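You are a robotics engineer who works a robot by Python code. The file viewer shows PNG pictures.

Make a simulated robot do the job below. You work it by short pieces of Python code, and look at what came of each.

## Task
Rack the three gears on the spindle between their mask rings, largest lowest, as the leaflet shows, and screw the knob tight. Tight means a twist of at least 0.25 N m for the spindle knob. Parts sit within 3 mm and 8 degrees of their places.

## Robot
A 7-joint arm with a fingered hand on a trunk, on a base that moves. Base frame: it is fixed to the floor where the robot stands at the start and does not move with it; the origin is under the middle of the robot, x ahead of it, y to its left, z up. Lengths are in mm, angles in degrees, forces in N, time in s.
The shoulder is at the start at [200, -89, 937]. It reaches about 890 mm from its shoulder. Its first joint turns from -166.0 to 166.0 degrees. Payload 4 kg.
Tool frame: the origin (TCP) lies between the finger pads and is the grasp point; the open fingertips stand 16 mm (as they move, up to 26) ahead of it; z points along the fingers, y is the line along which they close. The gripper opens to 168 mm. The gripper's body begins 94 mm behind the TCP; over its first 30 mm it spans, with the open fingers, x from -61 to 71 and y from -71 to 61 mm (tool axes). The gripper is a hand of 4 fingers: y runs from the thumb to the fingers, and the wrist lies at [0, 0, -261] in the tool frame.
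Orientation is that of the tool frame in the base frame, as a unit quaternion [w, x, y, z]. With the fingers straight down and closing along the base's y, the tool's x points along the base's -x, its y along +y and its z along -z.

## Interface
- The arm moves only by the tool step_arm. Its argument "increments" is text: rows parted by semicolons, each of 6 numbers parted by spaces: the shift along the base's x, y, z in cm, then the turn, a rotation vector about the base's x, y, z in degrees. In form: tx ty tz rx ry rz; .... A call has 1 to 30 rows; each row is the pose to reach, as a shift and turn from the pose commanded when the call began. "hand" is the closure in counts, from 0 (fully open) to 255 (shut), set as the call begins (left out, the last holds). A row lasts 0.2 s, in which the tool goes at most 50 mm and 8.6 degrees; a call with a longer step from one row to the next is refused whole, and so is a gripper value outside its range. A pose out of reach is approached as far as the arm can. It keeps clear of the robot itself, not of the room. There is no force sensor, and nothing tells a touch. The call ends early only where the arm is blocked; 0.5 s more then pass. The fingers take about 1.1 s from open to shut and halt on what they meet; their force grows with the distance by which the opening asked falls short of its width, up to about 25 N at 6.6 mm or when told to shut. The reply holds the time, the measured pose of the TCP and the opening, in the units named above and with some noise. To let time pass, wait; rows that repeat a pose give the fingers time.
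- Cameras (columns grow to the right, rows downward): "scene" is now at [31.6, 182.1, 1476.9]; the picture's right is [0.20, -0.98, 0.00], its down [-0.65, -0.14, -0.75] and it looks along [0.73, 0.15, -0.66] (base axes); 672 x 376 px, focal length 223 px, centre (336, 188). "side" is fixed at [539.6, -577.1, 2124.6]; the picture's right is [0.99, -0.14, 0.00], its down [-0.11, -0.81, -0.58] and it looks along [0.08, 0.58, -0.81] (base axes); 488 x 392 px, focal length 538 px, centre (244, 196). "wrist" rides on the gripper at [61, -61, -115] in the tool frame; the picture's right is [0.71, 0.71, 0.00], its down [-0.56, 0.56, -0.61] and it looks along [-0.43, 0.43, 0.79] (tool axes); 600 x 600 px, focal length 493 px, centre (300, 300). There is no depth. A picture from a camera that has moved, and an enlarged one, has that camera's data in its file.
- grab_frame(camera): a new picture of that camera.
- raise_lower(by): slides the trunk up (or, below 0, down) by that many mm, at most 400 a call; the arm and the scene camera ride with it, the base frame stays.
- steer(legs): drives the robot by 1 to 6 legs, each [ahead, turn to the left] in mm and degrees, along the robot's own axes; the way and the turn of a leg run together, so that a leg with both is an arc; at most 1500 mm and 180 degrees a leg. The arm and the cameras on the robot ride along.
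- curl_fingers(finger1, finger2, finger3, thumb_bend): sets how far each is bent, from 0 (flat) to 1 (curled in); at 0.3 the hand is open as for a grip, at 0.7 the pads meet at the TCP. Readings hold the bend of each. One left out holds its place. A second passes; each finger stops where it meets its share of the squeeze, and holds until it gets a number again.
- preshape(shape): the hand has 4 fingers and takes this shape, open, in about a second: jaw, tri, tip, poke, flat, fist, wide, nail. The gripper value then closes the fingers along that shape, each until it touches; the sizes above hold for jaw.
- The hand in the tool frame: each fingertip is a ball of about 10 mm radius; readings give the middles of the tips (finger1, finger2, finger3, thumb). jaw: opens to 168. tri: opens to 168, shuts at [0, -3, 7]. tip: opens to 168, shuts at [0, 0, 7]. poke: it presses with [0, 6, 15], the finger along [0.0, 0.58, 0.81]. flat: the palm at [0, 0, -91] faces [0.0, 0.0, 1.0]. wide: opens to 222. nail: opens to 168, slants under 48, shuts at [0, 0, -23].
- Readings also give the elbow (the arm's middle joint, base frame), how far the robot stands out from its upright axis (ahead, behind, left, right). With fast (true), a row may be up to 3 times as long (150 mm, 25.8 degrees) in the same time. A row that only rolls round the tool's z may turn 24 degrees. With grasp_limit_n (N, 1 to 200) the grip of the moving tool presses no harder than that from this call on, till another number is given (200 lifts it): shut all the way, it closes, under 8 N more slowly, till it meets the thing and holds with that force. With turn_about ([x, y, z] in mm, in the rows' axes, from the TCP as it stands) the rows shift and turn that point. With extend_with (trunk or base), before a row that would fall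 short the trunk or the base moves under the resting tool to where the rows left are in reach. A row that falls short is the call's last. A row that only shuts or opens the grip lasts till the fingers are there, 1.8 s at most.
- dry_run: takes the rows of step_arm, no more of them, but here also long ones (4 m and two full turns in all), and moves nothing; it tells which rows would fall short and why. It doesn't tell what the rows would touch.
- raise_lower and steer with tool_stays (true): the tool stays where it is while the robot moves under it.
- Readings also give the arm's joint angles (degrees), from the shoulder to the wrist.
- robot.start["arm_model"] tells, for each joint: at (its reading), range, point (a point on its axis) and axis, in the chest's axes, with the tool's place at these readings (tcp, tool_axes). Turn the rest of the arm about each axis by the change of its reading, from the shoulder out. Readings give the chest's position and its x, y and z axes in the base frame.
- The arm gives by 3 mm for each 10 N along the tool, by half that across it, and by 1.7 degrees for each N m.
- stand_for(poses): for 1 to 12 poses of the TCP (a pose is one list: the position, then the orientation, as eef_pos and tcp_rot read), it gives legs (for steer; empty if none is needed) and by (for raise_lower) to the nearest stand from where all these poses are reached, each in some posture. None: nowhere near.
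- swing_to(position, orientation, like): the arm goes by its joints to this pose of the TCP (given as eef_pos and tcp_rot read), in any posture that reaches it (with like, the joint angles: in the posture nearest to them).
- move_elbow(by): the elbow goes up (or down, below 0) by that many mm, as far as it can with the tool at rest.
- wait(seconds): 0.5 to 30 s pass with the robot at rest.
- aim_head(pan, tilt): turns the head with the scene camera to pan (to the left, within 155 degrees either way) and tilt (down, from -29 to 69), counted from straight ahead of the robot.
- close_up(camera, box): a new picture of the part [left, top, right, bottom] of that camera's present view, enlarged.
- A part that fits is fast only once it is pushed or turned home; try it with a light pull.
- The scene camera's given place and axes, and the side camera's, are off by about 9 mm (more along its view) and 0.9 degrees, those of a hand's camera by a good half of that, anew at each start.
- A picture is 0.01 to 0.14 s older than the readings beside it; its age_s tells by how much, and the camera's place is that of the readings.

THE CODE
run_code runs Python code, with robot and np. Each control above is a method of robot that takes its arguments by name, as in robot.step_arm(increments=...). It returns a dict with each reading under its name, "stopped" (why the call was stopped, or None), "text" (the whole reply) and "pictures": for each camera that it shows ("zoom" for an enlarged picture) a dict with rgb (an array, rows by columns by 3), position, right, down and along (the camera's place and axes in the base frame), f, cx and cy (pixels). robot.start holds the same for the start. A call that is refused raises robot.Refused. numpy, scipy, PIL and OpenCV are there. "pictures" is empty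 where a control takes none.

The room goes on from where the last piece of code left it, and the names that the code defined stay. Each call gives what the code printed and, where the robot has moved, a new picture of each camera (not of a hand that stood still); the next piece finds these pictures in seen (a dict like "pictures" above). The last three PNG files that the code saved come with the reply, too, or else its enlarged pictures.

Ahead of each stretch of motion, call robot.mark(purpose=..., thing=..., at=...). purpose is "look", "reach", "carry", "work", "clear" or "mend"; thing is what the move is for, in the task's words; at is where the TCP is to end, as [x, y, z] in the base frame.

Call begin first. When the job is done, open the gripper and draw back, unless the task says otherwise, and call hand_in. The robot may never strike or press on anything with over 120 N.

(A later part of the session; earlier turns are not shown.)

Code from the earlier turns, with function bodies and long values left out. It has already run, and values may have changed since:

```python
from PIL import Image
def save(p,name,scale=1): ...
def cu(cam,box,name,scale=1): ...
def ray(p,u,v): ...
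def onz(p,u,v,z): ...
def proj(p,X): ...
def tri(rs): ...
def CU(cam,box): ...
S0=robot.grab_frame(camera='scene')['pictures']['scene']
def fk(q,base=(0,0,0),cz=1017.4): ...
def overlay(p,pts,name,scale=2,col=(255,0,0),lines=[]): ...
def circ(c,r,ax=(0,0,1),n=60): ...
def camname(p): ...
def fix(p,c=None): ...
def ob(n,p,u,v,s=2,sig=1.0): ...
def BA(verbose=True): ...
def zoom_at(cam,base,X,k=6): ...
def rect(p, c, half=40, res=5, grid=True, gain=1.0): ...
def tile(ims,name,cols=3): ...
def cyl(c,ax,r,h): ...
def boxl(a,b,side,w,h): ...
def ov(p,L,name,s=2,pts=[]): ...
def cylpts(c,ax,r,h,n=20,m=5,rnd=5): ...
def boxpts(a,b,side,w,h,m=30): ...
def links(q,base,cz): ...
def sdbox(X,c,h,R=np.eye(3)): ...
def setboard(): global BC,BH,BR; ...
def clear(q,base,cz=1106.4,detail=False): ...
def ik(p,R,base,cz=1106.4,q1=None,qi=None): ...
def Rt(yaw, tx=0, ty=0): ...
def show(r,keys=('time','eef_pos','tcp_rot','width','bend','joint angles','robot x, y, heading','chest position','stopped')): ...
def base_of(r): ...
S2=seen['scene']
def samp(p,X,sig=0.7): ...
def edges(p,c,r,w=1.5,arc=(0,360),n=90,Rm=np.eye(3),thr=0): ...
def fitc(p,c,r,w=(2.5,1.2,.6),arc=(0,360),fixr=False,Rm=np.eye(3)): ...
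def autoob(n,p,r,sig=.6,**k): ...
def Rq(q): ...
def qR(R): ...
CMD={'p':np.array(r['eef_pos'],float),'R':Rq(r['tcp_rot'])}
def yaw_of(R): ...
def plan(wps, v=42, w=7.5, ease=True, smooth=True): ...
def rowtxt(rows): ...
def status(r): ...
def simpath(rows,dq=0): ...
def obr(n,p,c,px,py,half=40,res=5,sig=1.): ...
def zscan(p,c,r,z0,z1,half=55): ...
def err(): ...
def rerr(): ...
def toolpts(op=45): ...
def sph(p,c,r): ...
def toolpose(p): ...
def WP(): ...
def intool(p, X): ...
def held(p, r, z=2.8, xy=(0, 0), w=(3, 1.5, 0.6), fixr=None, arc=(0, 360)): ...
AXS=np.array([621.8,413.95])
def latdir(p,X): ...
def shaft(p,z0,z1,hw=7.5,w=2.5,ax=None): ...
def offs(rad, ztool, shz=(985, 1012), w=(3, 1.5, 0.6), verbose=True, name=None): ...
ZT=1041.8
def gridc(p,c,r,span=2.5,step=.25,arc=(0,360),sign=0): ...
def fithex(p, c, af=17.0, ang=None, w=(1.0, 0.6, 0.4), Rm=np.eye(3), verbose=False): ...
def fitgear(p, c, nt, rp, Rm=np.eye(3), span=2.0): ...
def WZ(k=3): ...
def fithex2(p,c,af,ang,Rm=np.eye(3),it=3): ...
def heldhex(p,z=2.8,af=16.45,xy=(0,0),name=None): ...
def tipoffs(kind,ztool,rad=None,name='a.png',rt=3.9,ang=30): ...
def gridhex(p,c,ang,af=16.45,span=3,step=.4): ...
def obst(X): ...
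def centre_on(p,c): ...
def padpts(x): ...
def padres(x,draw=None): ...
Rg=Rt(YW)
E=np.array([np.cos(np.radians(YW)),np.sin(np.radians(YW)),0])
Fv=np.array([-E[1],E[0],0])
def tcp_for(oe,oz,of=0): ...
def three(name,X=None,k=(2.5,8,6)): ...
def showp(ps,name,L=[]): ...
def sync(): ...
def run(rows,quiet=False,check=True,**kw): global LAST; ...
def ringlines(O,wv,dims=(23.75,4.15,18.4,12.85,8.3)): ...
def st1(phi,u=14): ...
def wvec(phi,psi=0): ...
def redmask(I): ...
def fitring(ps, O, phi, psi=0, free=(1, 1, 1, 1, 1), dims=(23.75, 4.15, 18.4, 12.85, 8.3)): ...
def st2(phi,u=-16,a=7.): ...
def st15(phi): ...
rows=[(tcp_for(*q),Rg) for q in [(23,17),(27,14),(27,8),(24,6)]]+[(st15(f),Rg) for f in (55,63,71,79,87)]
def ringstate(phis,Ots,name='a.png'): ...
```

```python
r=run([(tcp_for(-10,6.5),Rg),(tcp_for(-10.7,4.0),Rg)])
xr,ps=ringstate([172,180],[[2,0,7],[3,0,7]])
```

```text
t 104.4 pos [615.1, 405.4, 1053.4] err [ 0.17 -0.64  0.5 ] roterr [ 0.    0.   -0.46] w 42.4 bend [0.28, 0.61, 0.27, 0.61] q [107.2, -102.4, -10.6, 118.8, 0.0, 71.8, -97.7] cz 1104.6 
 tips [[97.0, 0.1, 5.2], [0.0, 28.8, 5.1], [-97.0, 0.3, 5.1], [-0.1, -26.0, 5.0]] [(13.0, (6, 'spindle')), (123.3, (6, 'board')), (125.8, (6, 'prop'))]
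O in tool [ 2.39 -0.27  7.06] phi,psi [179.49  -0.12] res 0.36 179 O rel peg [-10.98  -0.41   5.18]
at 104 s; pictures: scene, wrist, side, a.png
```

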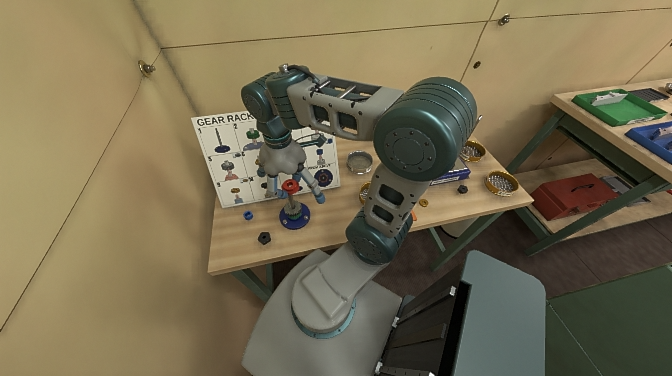

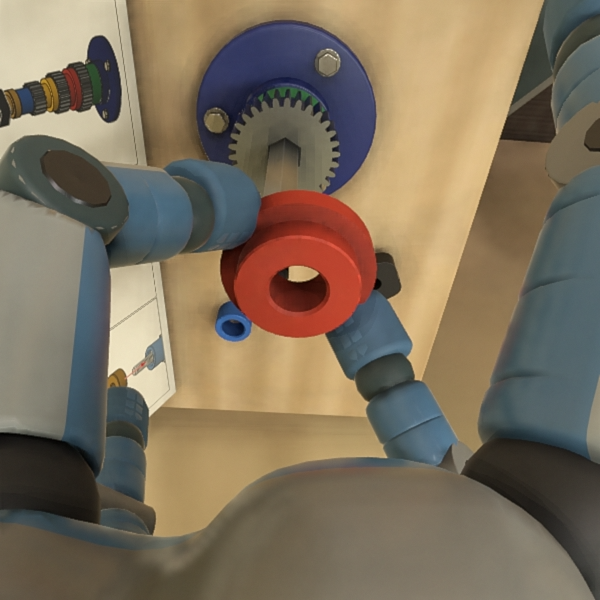

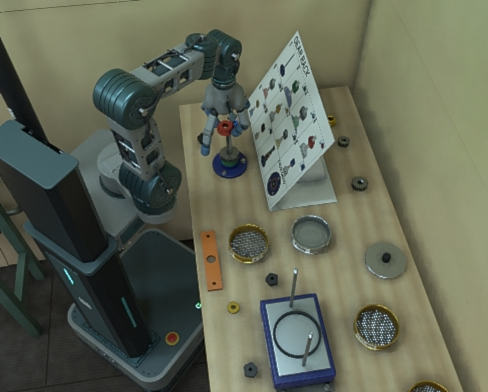

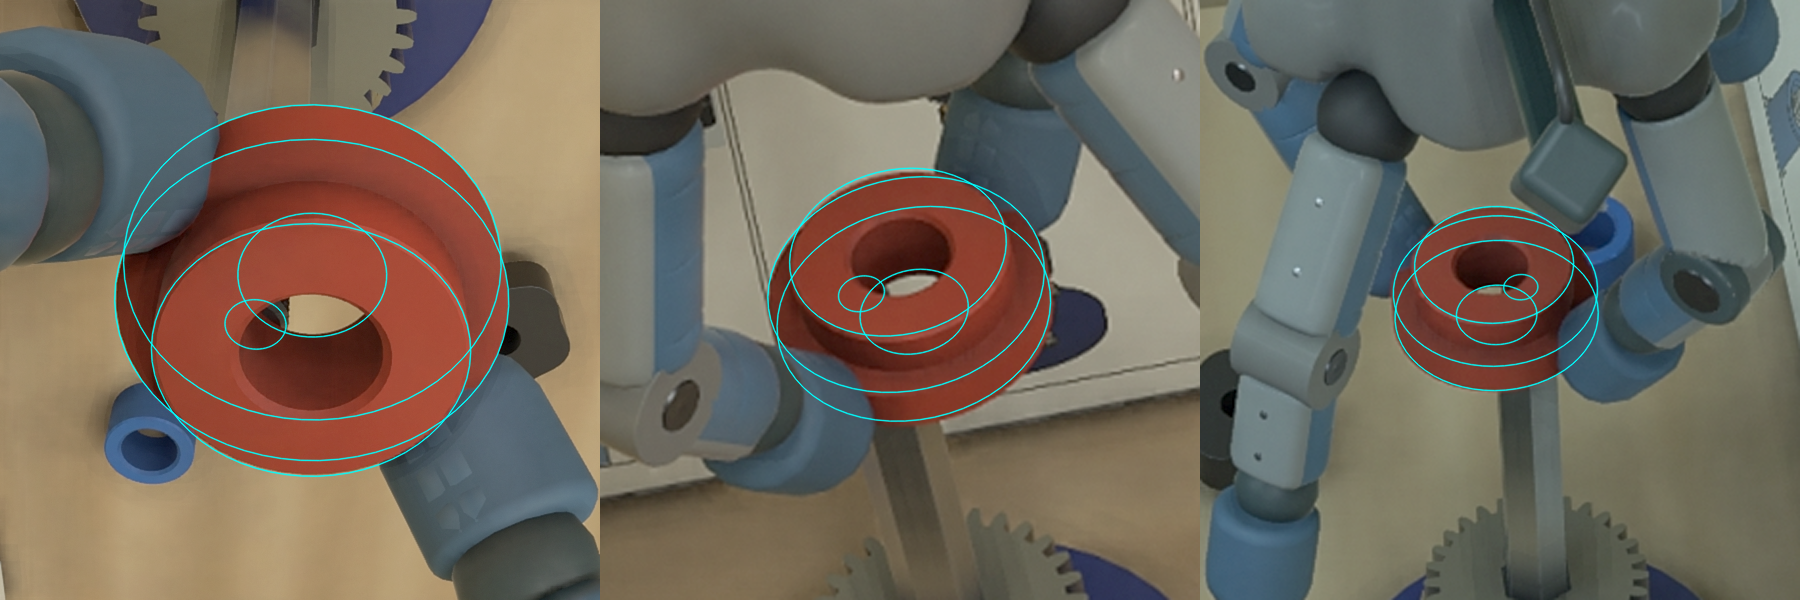

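```python
robot.mark(purpose='carry',thing='red mask ring',at=[622,414,954])
Otool=np.array([2.39,-0.27,7.06])
rows=[(tcp_for(*q),Rg) for q in [(-10,7.5),(-3,8.5),(0,7.5),(0,3),(0,-4),(0,-11.5)]]
r=run(rows)
o,pics=tipoffs('ring',-5.8,18.4)
```

```text
t 105.9 pos [622.6, 415.4, 1035.8] err [ 0.29  0.16 -1.56] roterr [-0.1  -0.05 -0.46] w 39.6 bend [0.28, 0.62, 0.27, 0.61] q [105.6, -101.5, -8.1, 119.8, 0.0, 68.4, -97.0] cz 1104.6 
 tips [[97.0, 0.1, 5.2], [0.2, 28.4, 5.0], [-97.0, 0.3, 5.1], [-0.6, -25.8, 5.9]] [(20.3, (6, 'spindle')), (108.6, (6, 'board')), (111.1, (6, 'prop'))]
wrist part [ 622.87  412.27 1042.13] 18.35 0 0.11 tip [ 622.87  412.25 1041.8 ] 3.91 0.02 lat 0.0
scene part [ 621.58  414.47 1042.13] 18.49 0 0.13 tip [ 621.95  414.1  1041.8 ] 4.0 0.06 lat 0.42
side part [ 622.6   415.08 1042.13] 18.35 0 0.13 tip [ 622.11  414.46 1041.8 ] 4.06 0.08 lat -0.44
offset [ 0.16  0.49 -0.01]
at 106 s; pictures: scene, wrist, side, a.png
```

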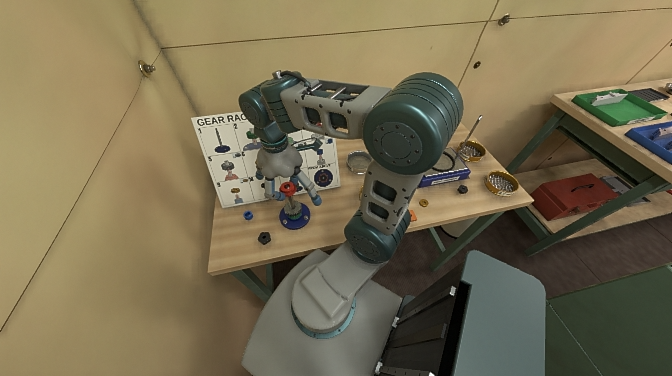

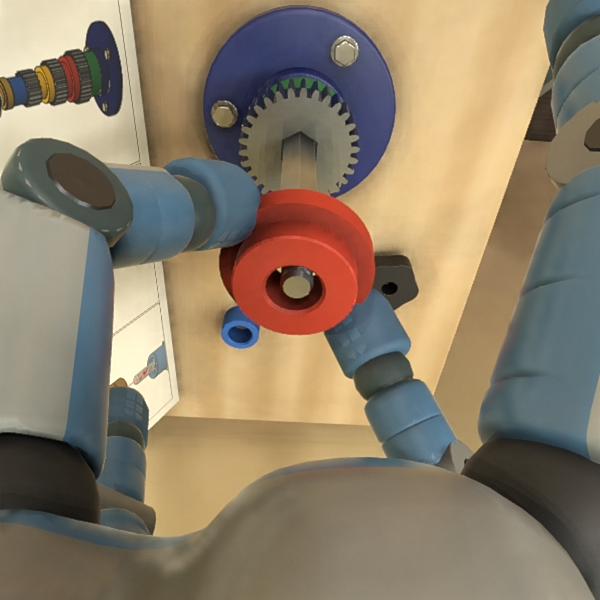

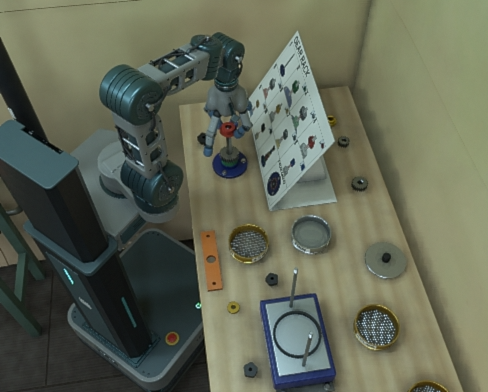

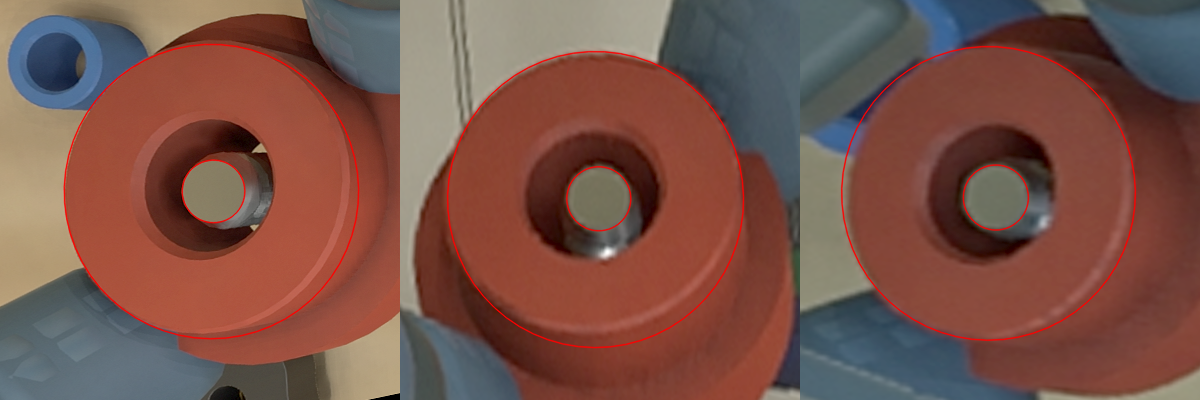

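```python
x,y=CMD['p'][:2]-[0.15,0.35]
r=run([(np.array([x,y,z]),Rg) for z in (1034,1031,1028,1023,1015)])
xr,ps=ringstate([180],[[2.4,0,7]])
```

```text
t 107.3 pos [621.8, 415.2, 1014.0] err [-0.36  0.31 -1.  ] roterr [ 0.    0.   -0.46] w 39.6 bend [0.28, 0.62, 0.27, 0.61] q [105.6, -101.5, -6.7, 123.0, 0.0, 63.8, -97.0] cz 1104.6 
 tips [[97.0, 0.1, 5.2], [0.2, 28.4, 5.0], [-97.0, 0.3, 5.1], [-0.6, -25.8, 5.9]] [(20.2, (6, 'spindle')), (97.8, (6, 'board')), (100.3, (6, 'prop'))]
O in tool [ 2.38 -0.63  7.75] phi,psi [175.75   1.55] res 0.44 175 O rel peg [ -0.25  -1.28 -35.56]
at 107 s; pictures: scene, wrist, side, a.png
```

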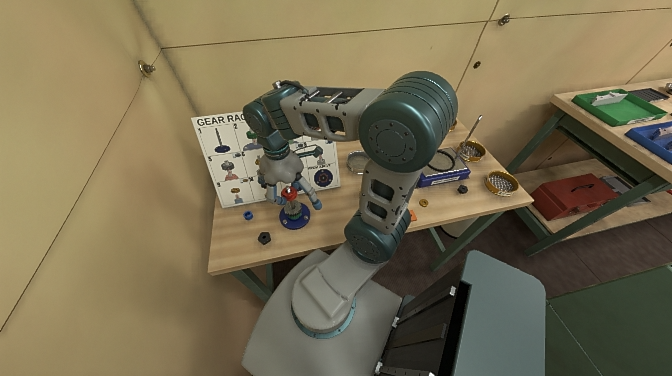

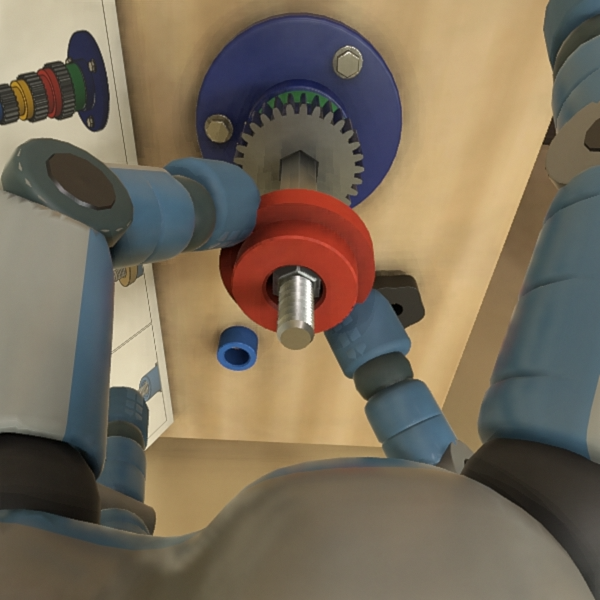

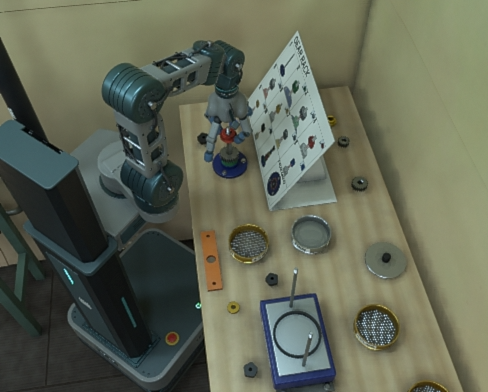

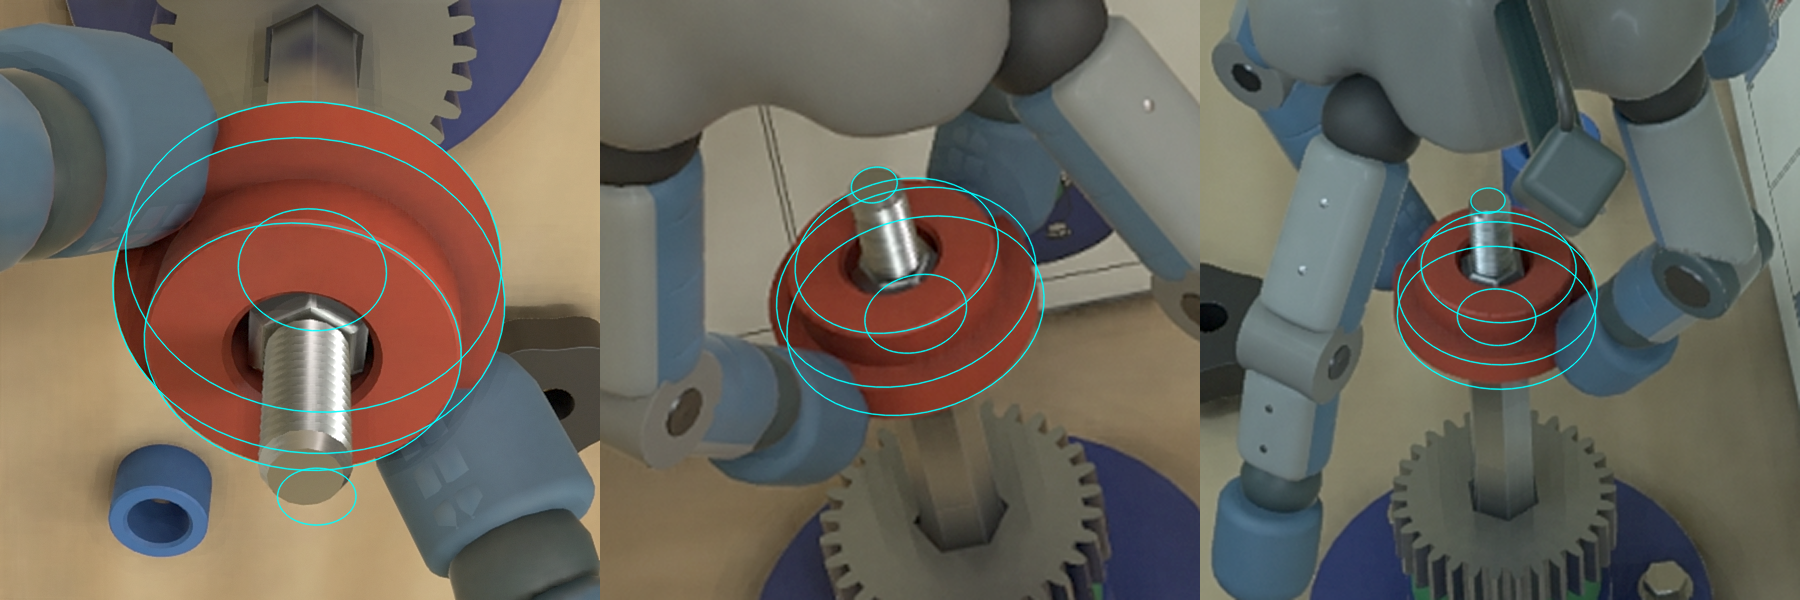

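```python
r=run(plan([([x,y,954.5],Rg)],v=18))
robot.mark(purpose='clear',thing='red mask ring',at=[622,414,1075])
r=run([(CMD['p'],CMD['R'])],hand=160)
ps=three('a.png',np.array([*AXS,940]),(2,8,6))
```

```text
t 108.8 pos [622.8, 414.0, 954.3] err [ 0.64 -0.89 -0.2 ] roterr [ 0.    0.   -0.46] w 40.2 bend [0.28, 0.61, 0.27, 0.61] q [111.2, -106.1, 2.4, 126.2, 0.0, 51.4, -98.0] cz 1104.9 
 tips [[97.0, 0.1, 5.2], [0.2, 28.4, 5.0], [-97.0, 0.3, 5.1], [-0.6, -25.8, 5.9]] [(21.4, (6, 'spindle')), (67.4, (6, 'board')), (69.9, (6, 'prop'))]
t 110.3 pos [622.8, 414.0, 954.4] err [ 0.64 -0.89 -0.1 ] roterr [ 0.    0.   -0.46] w 64.4 bend [0.05, 0.55, 0.06, 0.55] q [111.2, -106.1, 2.4, 126.2, 0.0, 51.4, -98.0] cz 1104.9 
 tips [[124.1, 0.2, -12.4], [-0.3, 40.9, 7.0], [-122.4, -0.3, -13.2], [0.1, -40.6, 6.7]] [(21.3, (6, 'spindle')), (67.5, (6, 'board')), (70.0, (6, 'prop'))]
at 110 s; pictures: scene, wrist, side, a.png
```

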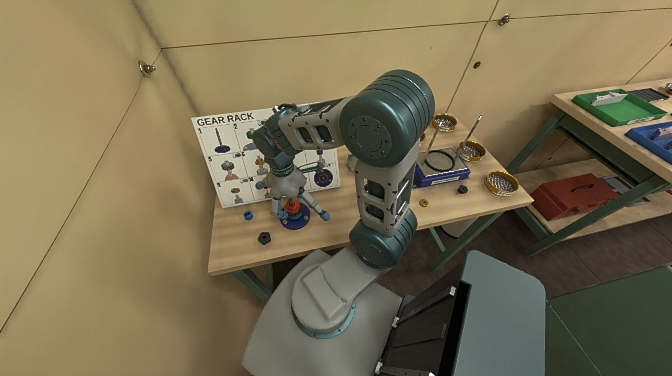

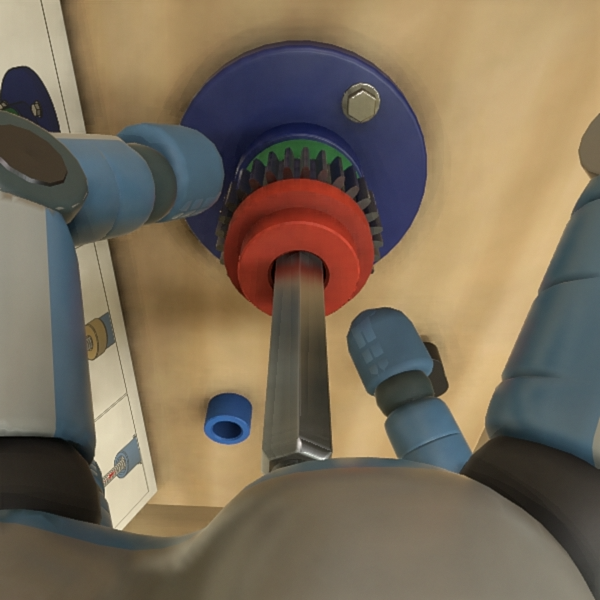

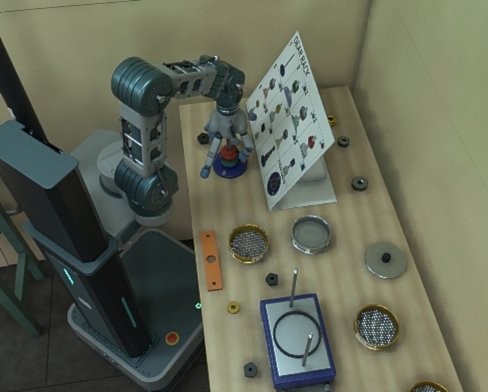

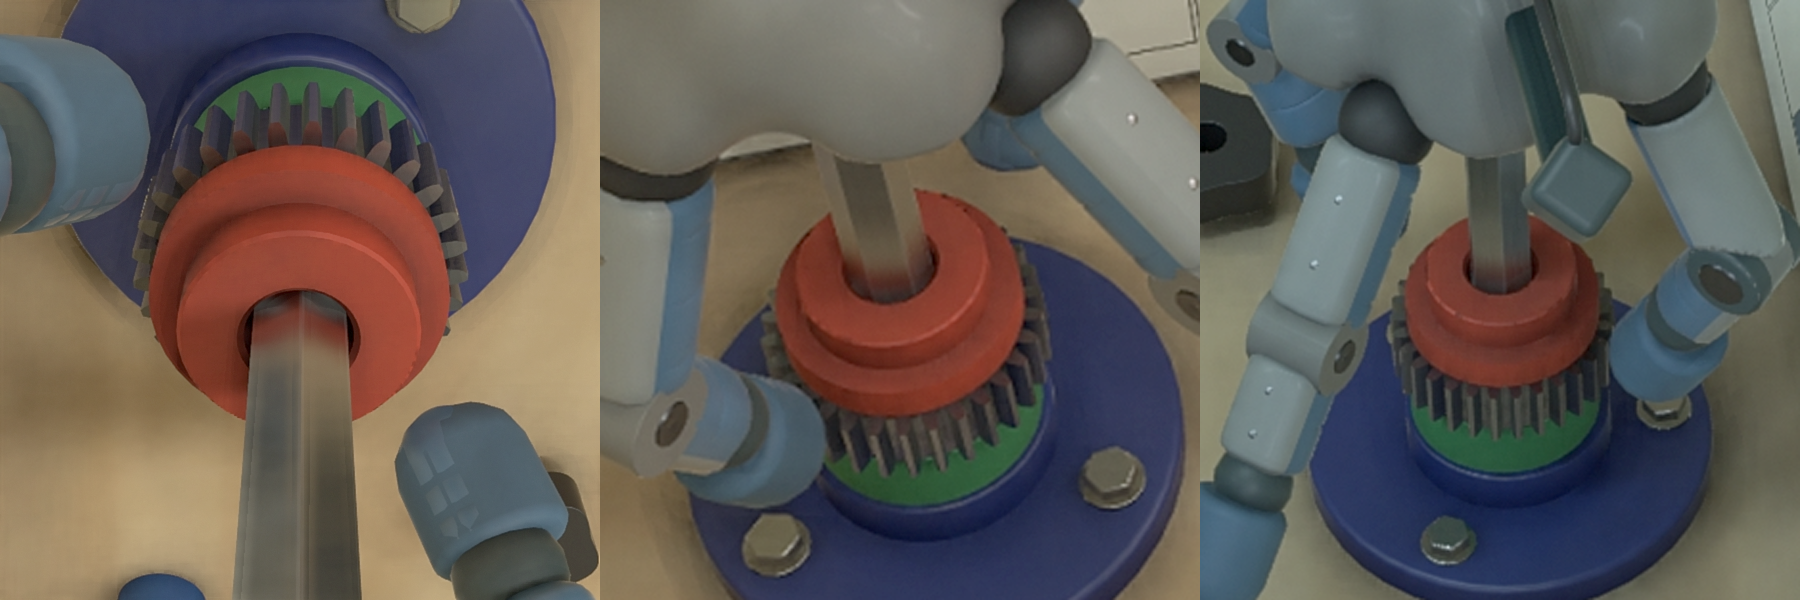

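```python
CMD['R']=Rt(yaw_of(CMD['R'])-0.3)
r=robot.preshape(shape='jaw'); LAST=r
MG=np.array([976.8,283.3,895.3]); Rm_=Rt(23.5)
rows=plan([([622,414,1035],Rt(49)),([626,398,1078],Rt(48)),([680,230,1075],Rt(40)),([780,125,1055],Rt(32)),([900,125,1020],Rt(26)),([968,200,975],Rm_),([MG[0],MG[1],945],Rm_)])
simpath(rows[2:],12); print(robot.dry_run(increments=rowtxt(rows))['text'])
```

```text
[ 623.1   409.35 1059.6 ] [104. -99. -11. 118.  -0.  73. -97.] 0.0 [(20.9, (6, 'spindle')), (119.6, (6, 'board'))]
[ 630.63  379.81 1077.91] [ 109.  -98.  -11.  114.   -0.   77. -101.] 0.0 [(22.8, (6, 'spindle')), (123.3, (6, 'board'))]
[ 641.15  339.74 1077.45] [ 114.  -94.  -10.  114.   -0.   77. -108.] 0.0 [(33.4, (6, 'spindle')), (114.5, (6, 'board'))]
[ 652.8   299.99 1076.81] [ 117.  -89.   -9.  113.   -0.   76. -115.] 0.0 [(66.8, (6, 'spindle')), (103.8, (6, 'board'))]
[ 666.32  260.85 1075.95] [ 118.  -81.   -8.  112.   -0.   76. -122.] 0.0 [(91.4, (6, 'board')), (93.9, (6, 'prop'))]
[ 683.6   223.26 1074.68] [ 117.  -72.   -6.  110.   -0.   76. -128.] 0.0 [(75.4, (6, 'board')), (77.9, (6, 'prop'))]
[ 704.72  187.79 1071.48] [ 114.  -62.   -3.  107.   -0.   76. -133.] 0.0 [(58.1, (6, 'board')), (71.6, (6, 'prop'))]
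[ 729.61  155.11 1066.45] [ 109.  -50.    1.  104.   -0.   75. -138.] 0.0 [(49.3, (6, 'board')), (106.2, (6, 'prop'))]
[ 761.2   129.66 1059.35] [ 101.  -37.    6.   99.   -0.   75. -141.] 0.0 [(55.7, (6, 'board')), (101.1, (6, 'rod'))]
[ 800.84  125.   1050.08] [  92.  -26.   12.   94.   -0.   74. -140.] 0.0 [(62.2, (6, 'board')), (111.1, (6, 'rod'))]
[ 840.96  125.   1039.78] [  84.  -17.   19.   87.   -0.   75. -140.] 0.0 [(38.4, (6, 'board')), (114.8, (6, 'prop'))]
[ 880.56  125.   1027.61] [  83.  -17.   28.   76.   -0.   76. -137.] 0.0 [(38.3, (6, 'board')), (113.6, (6, 'prop'))]
[ 917.73  130.38 1011.56] [  81.  -16.   36.   65.   -0.   78. -134.] 0.0 [(57.2, (6, 'board')), (83.9, (6, 'back'))]
[945.7  156.09 995.62] [  78.  -16.   42.   60.   -0.   79. -130.] 0.0 [(55.4, (6, 'back')), (56.5, (6, 'board'))]
[964.76 189.22 979.95] [  75.  -16.   45.   58.   -0.   78. -126.] 0.0 [(35.9, (6, 'back')), (58.3, (6, 'board'))]
[972.67 226.48 963.86] [  71.  -16.   45.   61.   -0.   75. -122.] 0.0 [(27.8, (6, 'back')), (63.7, (6, 'board'))]
[976.38 265.46 950.39] [  68.  -16.   44.   64.   -0.   72. -119.] 0.0 [(24.1, (6, 'back')), (57.5, (6, 'prop'))]
[976.8 283.3 945. ] [  66.  -16.   44.   66.   -0.   70. -117.] 0.0 [(23.7, (6, 'back')), (47.5, (6, 'prop'))]
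every row is in reach
fingertips at the last pose, as now bent (base frame): [[890.0, 245.0, 939.0], [940.0, 368.0, 938.0], [1063.0, 321.0, 939.0], [1014.0, 198.0, 938.0]]
at 111 s; pictures: scene, wrist, side
```

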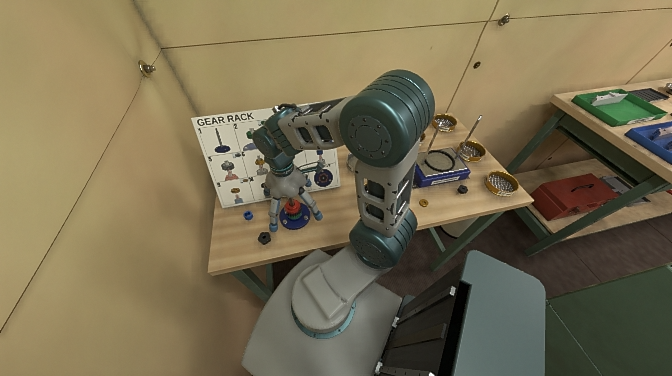

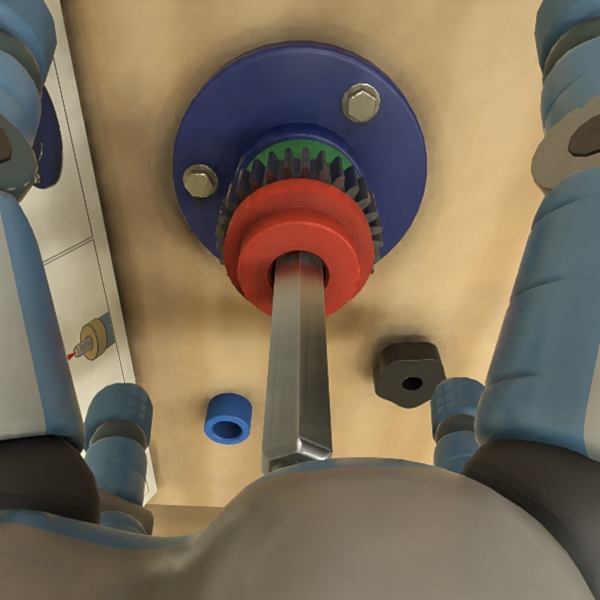

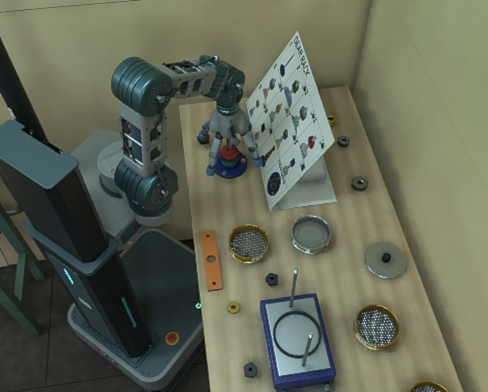

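```python
print(tri([ray(fix(S0),545.3,113.3),ray(fix(S2),477.5,65.5)]),tri([ray(fix(S0),264.5,52.5),ray(fix(S2),162,48.5)]))
robot.mark(purpose='reach',thing='middle gear',at=[977,283,898])
r=run(rows,hand=165)
W14=WP(); w14=zoom_at('wrist',W14,MG,2.5); c=gridhex(w14,MG,1); hx=fithex2(w14,c,16.45,1); print(hx,intool(w14,hx[0]))
Image.fromarray((255*(np.asarray(W14['rgb'])/255.)**.7).astype(np.uint8)).resize((1200,1200),Image.LANCZOS).save('a.png')
```

```text
(array([1084.23, -477.34, 1090.49]), [0.8, 0.8]) (array([1079.05,  722.71, 1250.03]), [0.1, 0.1])
t 115.6 pos [976.6, 284.3, 944.8] err [-0.2  1.  -0.2] roterr [-0.02  0.11  0.4 ] w 58.9 bend [0.56, 0.56, 0.56, 0.56] q [84.5, -39.5, 51.2, 52.0, -0.3, 76.8, -111.8] cz 1100.7 
 tips [[38.9, 0.4, 6.8], [0.6, 38.8, 6.3], [-39.5, 0.2, 6.7], [0.4, -39.4, 7.0]] [(24.5, (6, 'back')), (47.9, (6, 'prop')), (49.3, (3, 'board'))]
(array([977.5 , 284.69, 895.3 ]), 16.58, 1.18, 0.019, 66) [ 1.04  0.23 51.63]
at 116 s; pictures: scene, wrist, side, a.png
```

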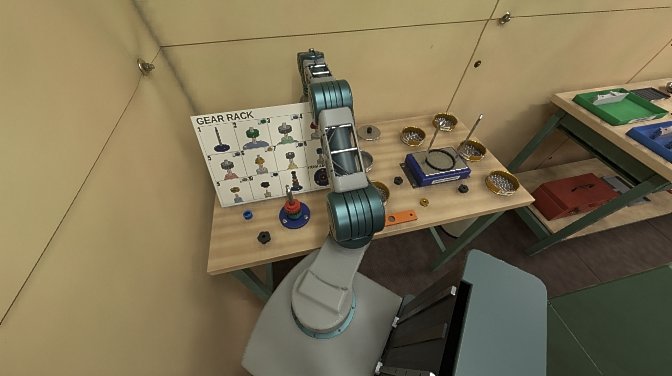

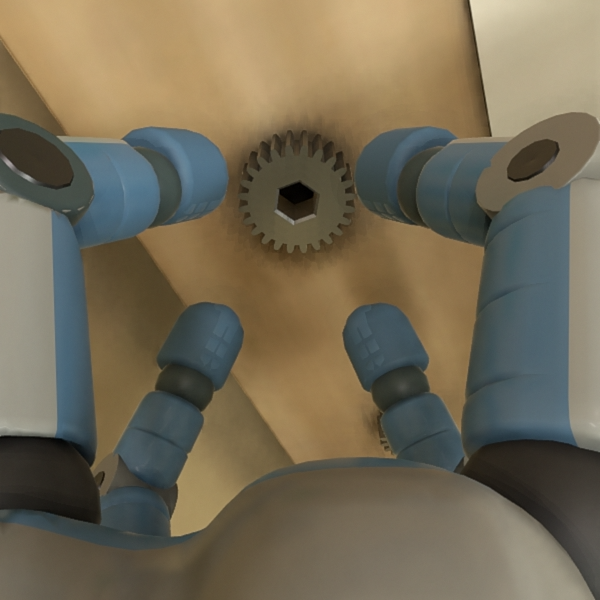

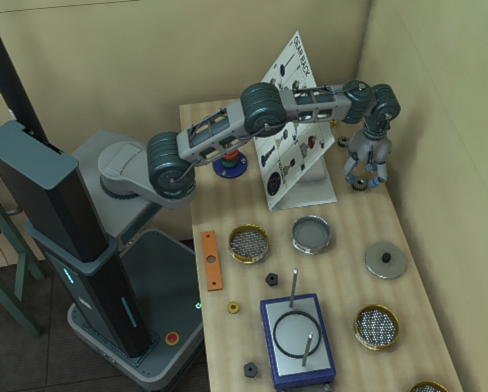

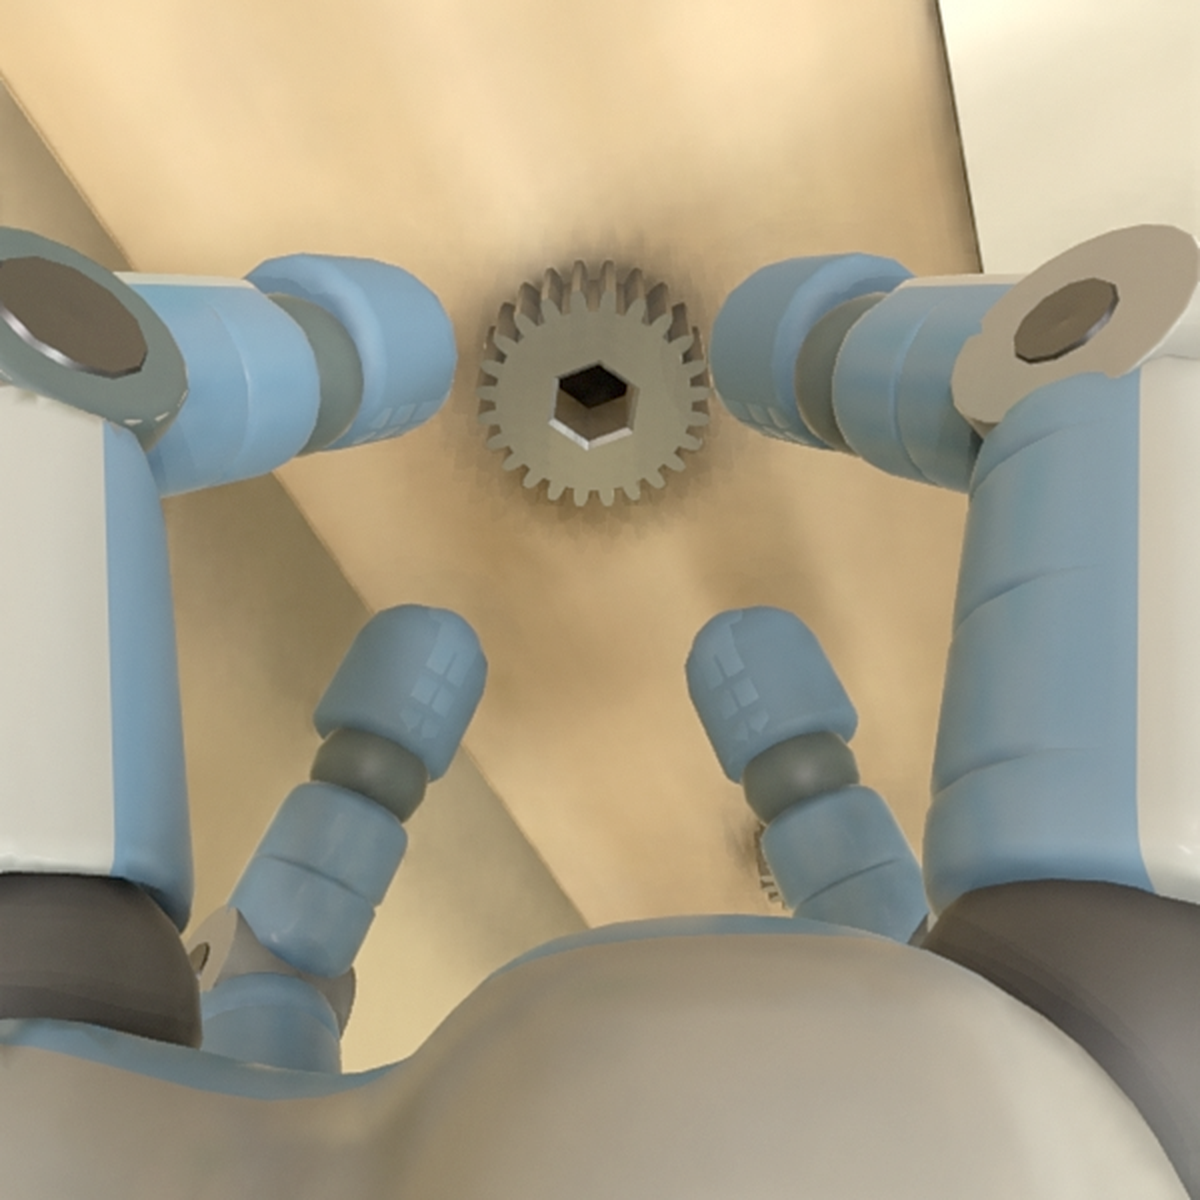

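```python
B,CZ=base_of(LAST); q,e=ik(np.array([977,283,898.]),Rm_,B,CZ,q1=84.5,qi=LAST['joint angles']); print(clear(q,B,CZ,True),LAST['elbow'])
r=robot.move_elbow(by=25); LAST=r; status(r); print(r['elbow'])
B,CZ=base_of(LAST); q,e=ik(np.array([977,283,898.]),Rm_,B,CZ,q1=r['joint angles'][0],qi=LAST['joint angles']); print(clear(q,B,CZ,True))
print(robot.dry_run(increments='0 0 0 0 0 0')['text'],np.array(r['fingertips'])@CMD['R'].T+CMD['p'])
```

```text
[(16.5, (3, 'board')), (23.5, (6, 'back')), (40.8, (4, 'board')), (43.4, (6, 'prop'))] [689.4, 273.8, 1235.6]
t 116.5 pos [976.8, 284.1, 944.8] err [-0.   0.8 -0.2] roterr [0.11 0.02 0.51] w 58.9 bend [0.56, 0.56, 0.56, 0.56] q [74.0, -26.0, 45.9, 61.2, -0.9, 72.9, -114.4] cz 1099.1 
 tips [[38.9, 0.4, 6.8], [0.6, 38.8, 6.3], [-39.5, 0.2, 6.7], [0.4, -39.4, 7.0]] [(23.6, (6, 'back')), (47.1, (6, 'prop')), (55.4, (3, 'board'))]
[694.8, 286.6, 1259.1]
[(23.4, (3, 'board')), (23.5, (6, 'back')), (43.4, (6, 'prop')), (43.9, (4, 'board'))]
every row is in reach
fingertips at the last pose, as now bent (base frame): [[941.0, 268.0, 938.0], [961.0, 319.0, 939.0], [1012.0, 299.0, 938.0], [992.0, 248.0, 938.0]] [[ 940.97  268.16  938.2 ]
 [ 960.78  318.64  938.7 ]
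 [1012.94  299.23  938.3 ]
 [ 992.14  247.01  938.  ]]
at 116 s; pictures: scene, wrist, side
```

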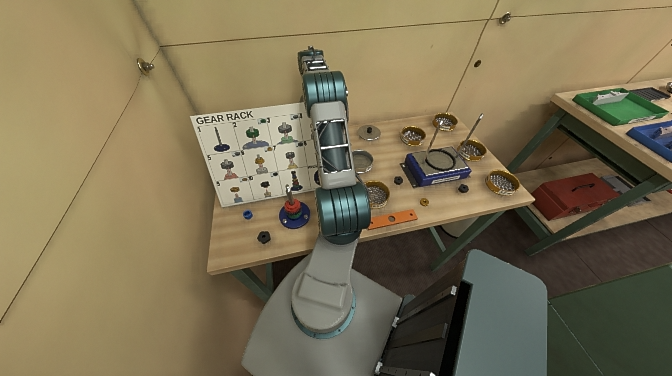

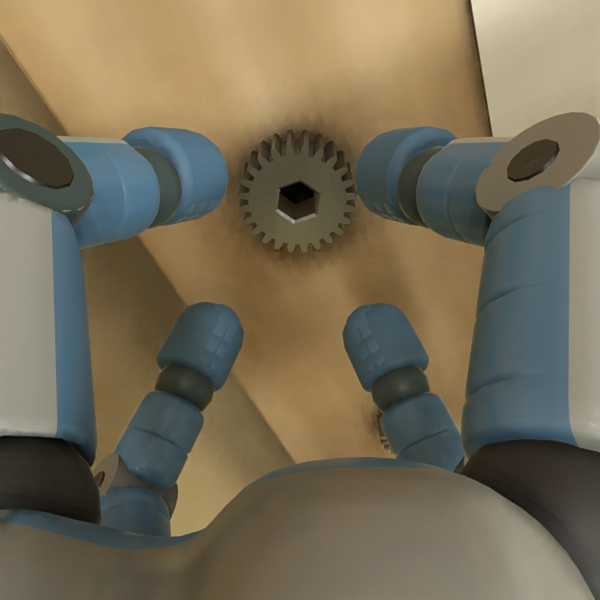

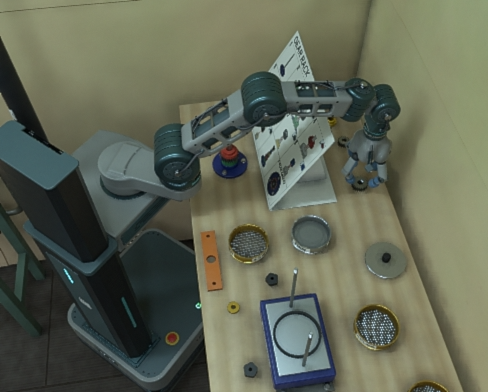

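```python
CMD['R']=Rt(yaw_of(CMD['R'])+0.45)
w14=zoom_at('wrist',WP(),MG,2.5); hx=fithex2(w14,gridhex(w14,MG,1),16.45,1); xy=centre_on(w14,hx[0]); print(xy)
r=run(plan([([*xy,897.4],Rm_)],v=20))
r=run([(CMD['p'],CMD['R'])],hand=255,grasp_limit_n=6)
w=WZ(); print(heldhex(w))
r=run([(CMD['p']+[0,0,5],CMD['R']),(CMD['p']+[0,0,14],CMD['R'])])
w=WZ(); hh=heldhex(w,name='a.png'); print(hh)
```

```text
[975.67 283.77]
t 117.8 pos [977.3, 283.8, 897.8] err [1.63 0.03 0.4 ] roterr [-0.16  0.2  -0.07] w 59.4 bend [0.56, 0.56, 0.56, 0.56] q [74.7, -27.3, 49.0, 65.4, 0.5, 65.5, -114.5] cz 1099.1 
 tips [[38.9, 0.4, 6.8], [0.6, 38.8, 6.3], [-39.5, 0.2, 6.7], [0.4, -39.4, 7.0]] [(22.8, (3, 'board')), (24.5, (6, 'back')), (42.4, (6, 'prop'))]
t 119.1 pos [977.4, 283.8, 897.9] err [1.73 0.03 0.5 ] roterr [-0.16  0.2  -0.07] w 40.3 bend [0.6, 0.6, 0.6, 0.61] q [74.7, -27.3, 49.1, 65.3, 0.5, 65.6, -114.6] cz 1099.1 
 tips [[30.8, 0.2, 6.2], [-0.9, 30.9, 5.6], [-30.0, 0.3, 6.6], [-0.7, -29.0, 6.9]] [(22.5, (3, 'board')), (24.7, (6, 'back')), (42.1, (6, 'prop'))]
(array([ 1.08, -0.76,  2.8 ]), 16.38, -22.32, 0.036, 66)
t 119.9 pos [976.1, 283.7, 908.9] err [ 0.43 -0.07 -2.5 ] roterr [-0.29  0.29 -0.18] w 40.3 bend [0.6, 0.6, 0.6, 0.61] q [74.3, -26.8, 48.0, 64.6, 0.7, 67.5, -114.8] cz 1099.1 
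 tips [[30.8, 0.2, 6.2], [-0.9, 30.9, 5.6], [-30.0, 0.3, 6.6], [-0.7, -29.0, 6.9]] [(24.4, (6, 'back')), (31.5, (3, 'board')), (43.1, (6, 'prop'))]
(array([ 1.16, -0.82,  2.8 ]), 16.37, -22.25, 0.034, 66)
at 120 s; pictures: scene, wrist, side, a.png
```

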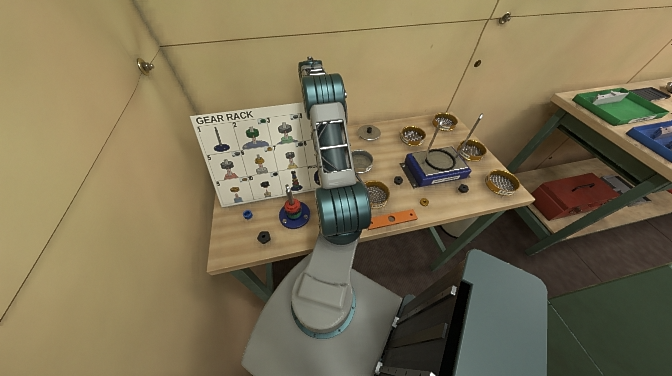

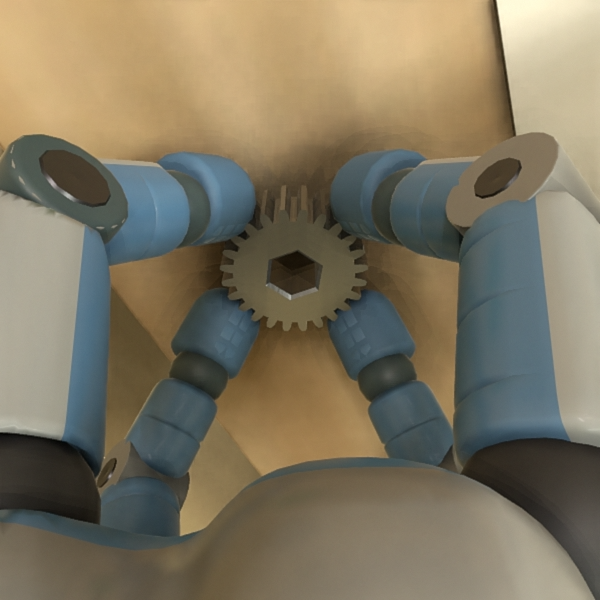

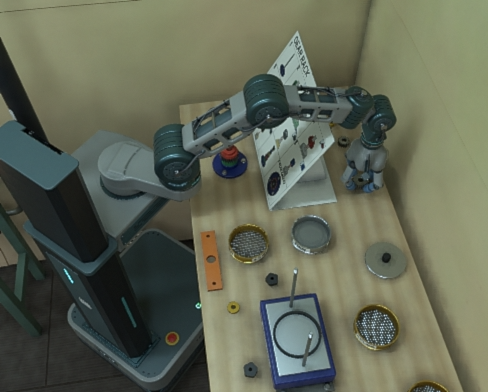

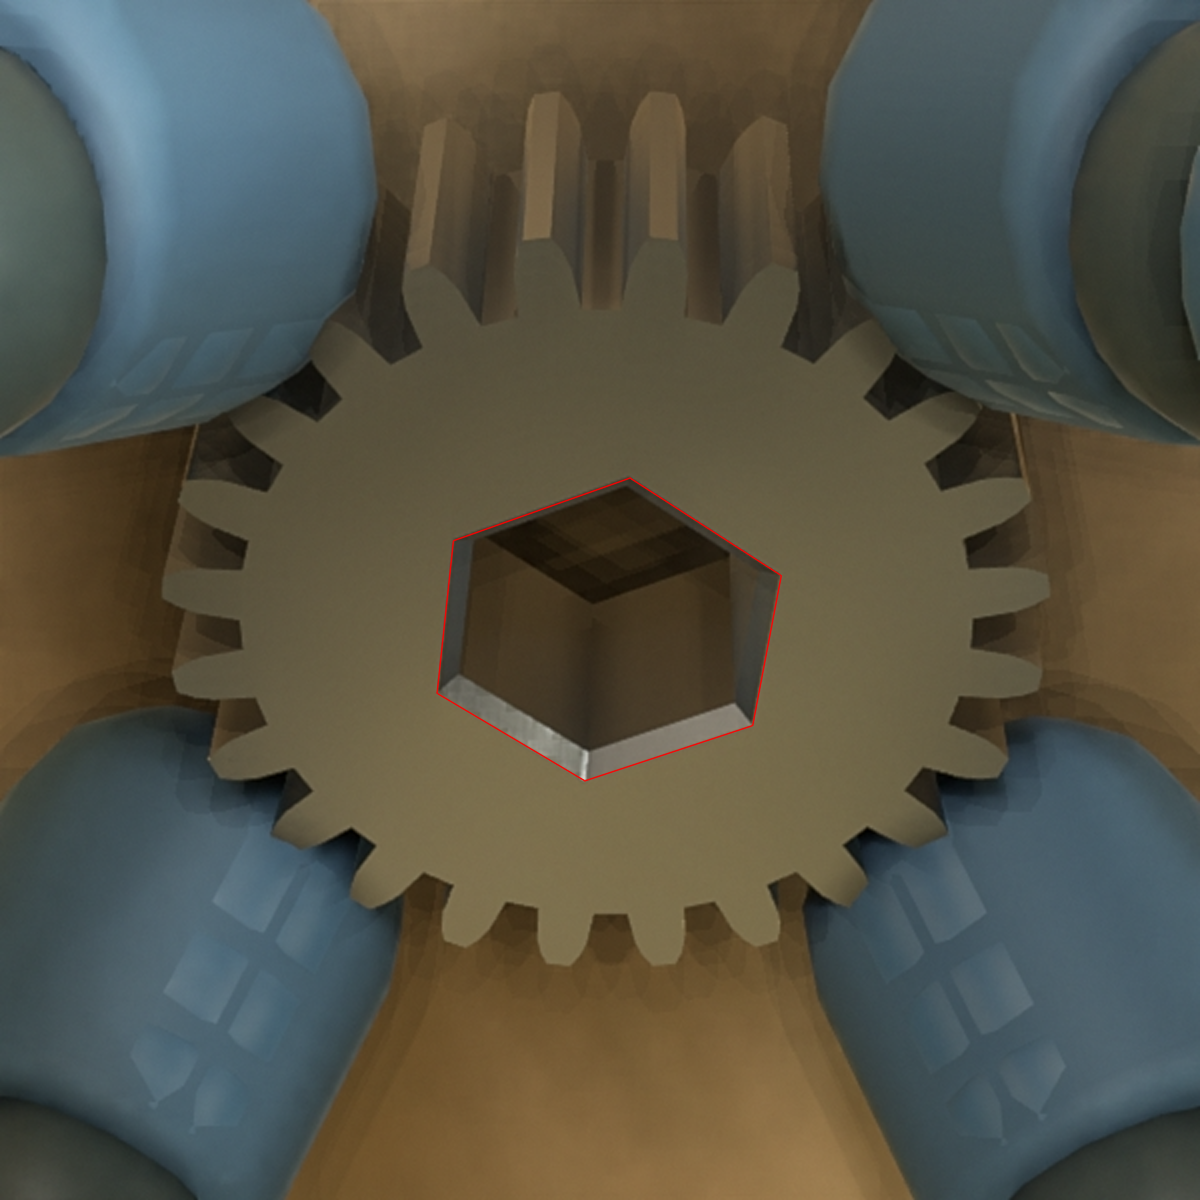

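```python
robot.mark(purpose='carry',thing='middle gear',at=[622,414,968])
PE=np.array([621.6,412.9]); Rg=Rt(30.2-hh[2]); x,y=PE-(Rg@np.array([0.9,-0.57,0]))[:2]; print(x,y)
rows=plan([([975,265,950],Rm_),([962,185,985],Rm_),([895,122,1025],Rt(27)),([775,128,1060],Rt(33)),([670,250,1080],Rt(44)),([626,398,1082],Rt(51)),([x,y,1076],Rg)],v=34)
rows+=[(np.array([x,y,z]),Rg) for z in (1069,1061,1053,1046)]
print(len(rows)); r=run(rows)
o,pics=tipoffs('hex',3.2)
```

```text
621.6965997532527 413.9609281255917
26
t 125.5 pos [622.1, 415.3, 1046.1] err [0.4  1.34 0.1 ] roterr [-0.1   0.21 -0.24] w 39.8 bend [0.6, 0.6, 0.6, 0.61] q [72.1, -64.9, -30.9, 135.4, -0.1, 75.8, -102.5] cz 1099.3 
 tips [[30.8, 0.2, 6.2], [-0.9, 30.9, 5.6], [-30.0, 0.3, 6.6], [-0.7, -29.0, 6.9]] [(21.2, (6, 'spindle')), (111.2, (0, 'spindle')), (112.3, (6, 'board'))]
wrist part [ 623.4   414.01 1042.83] 16.39 29.73 0.02 tip [ 622.93  413.65 1041.8 ] 3.92 0.02 lat -0.52
scene part [ 622.47  414.37 1042.83] 17.15 29.76 0.07 tip [ 621.92  413.98 1041.8 ] 3.96 0.08 lat 0.33
side part [ 622.55  414.82 1042.83] 17.19 29.83 0.07 tip [ 622.13  414.45 1041.8 ] 4.04 0.07 lat -0.38
offset [0.46 0.36 1.08]
at 125 s; pictures: scene, wrist, side, a.png
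```

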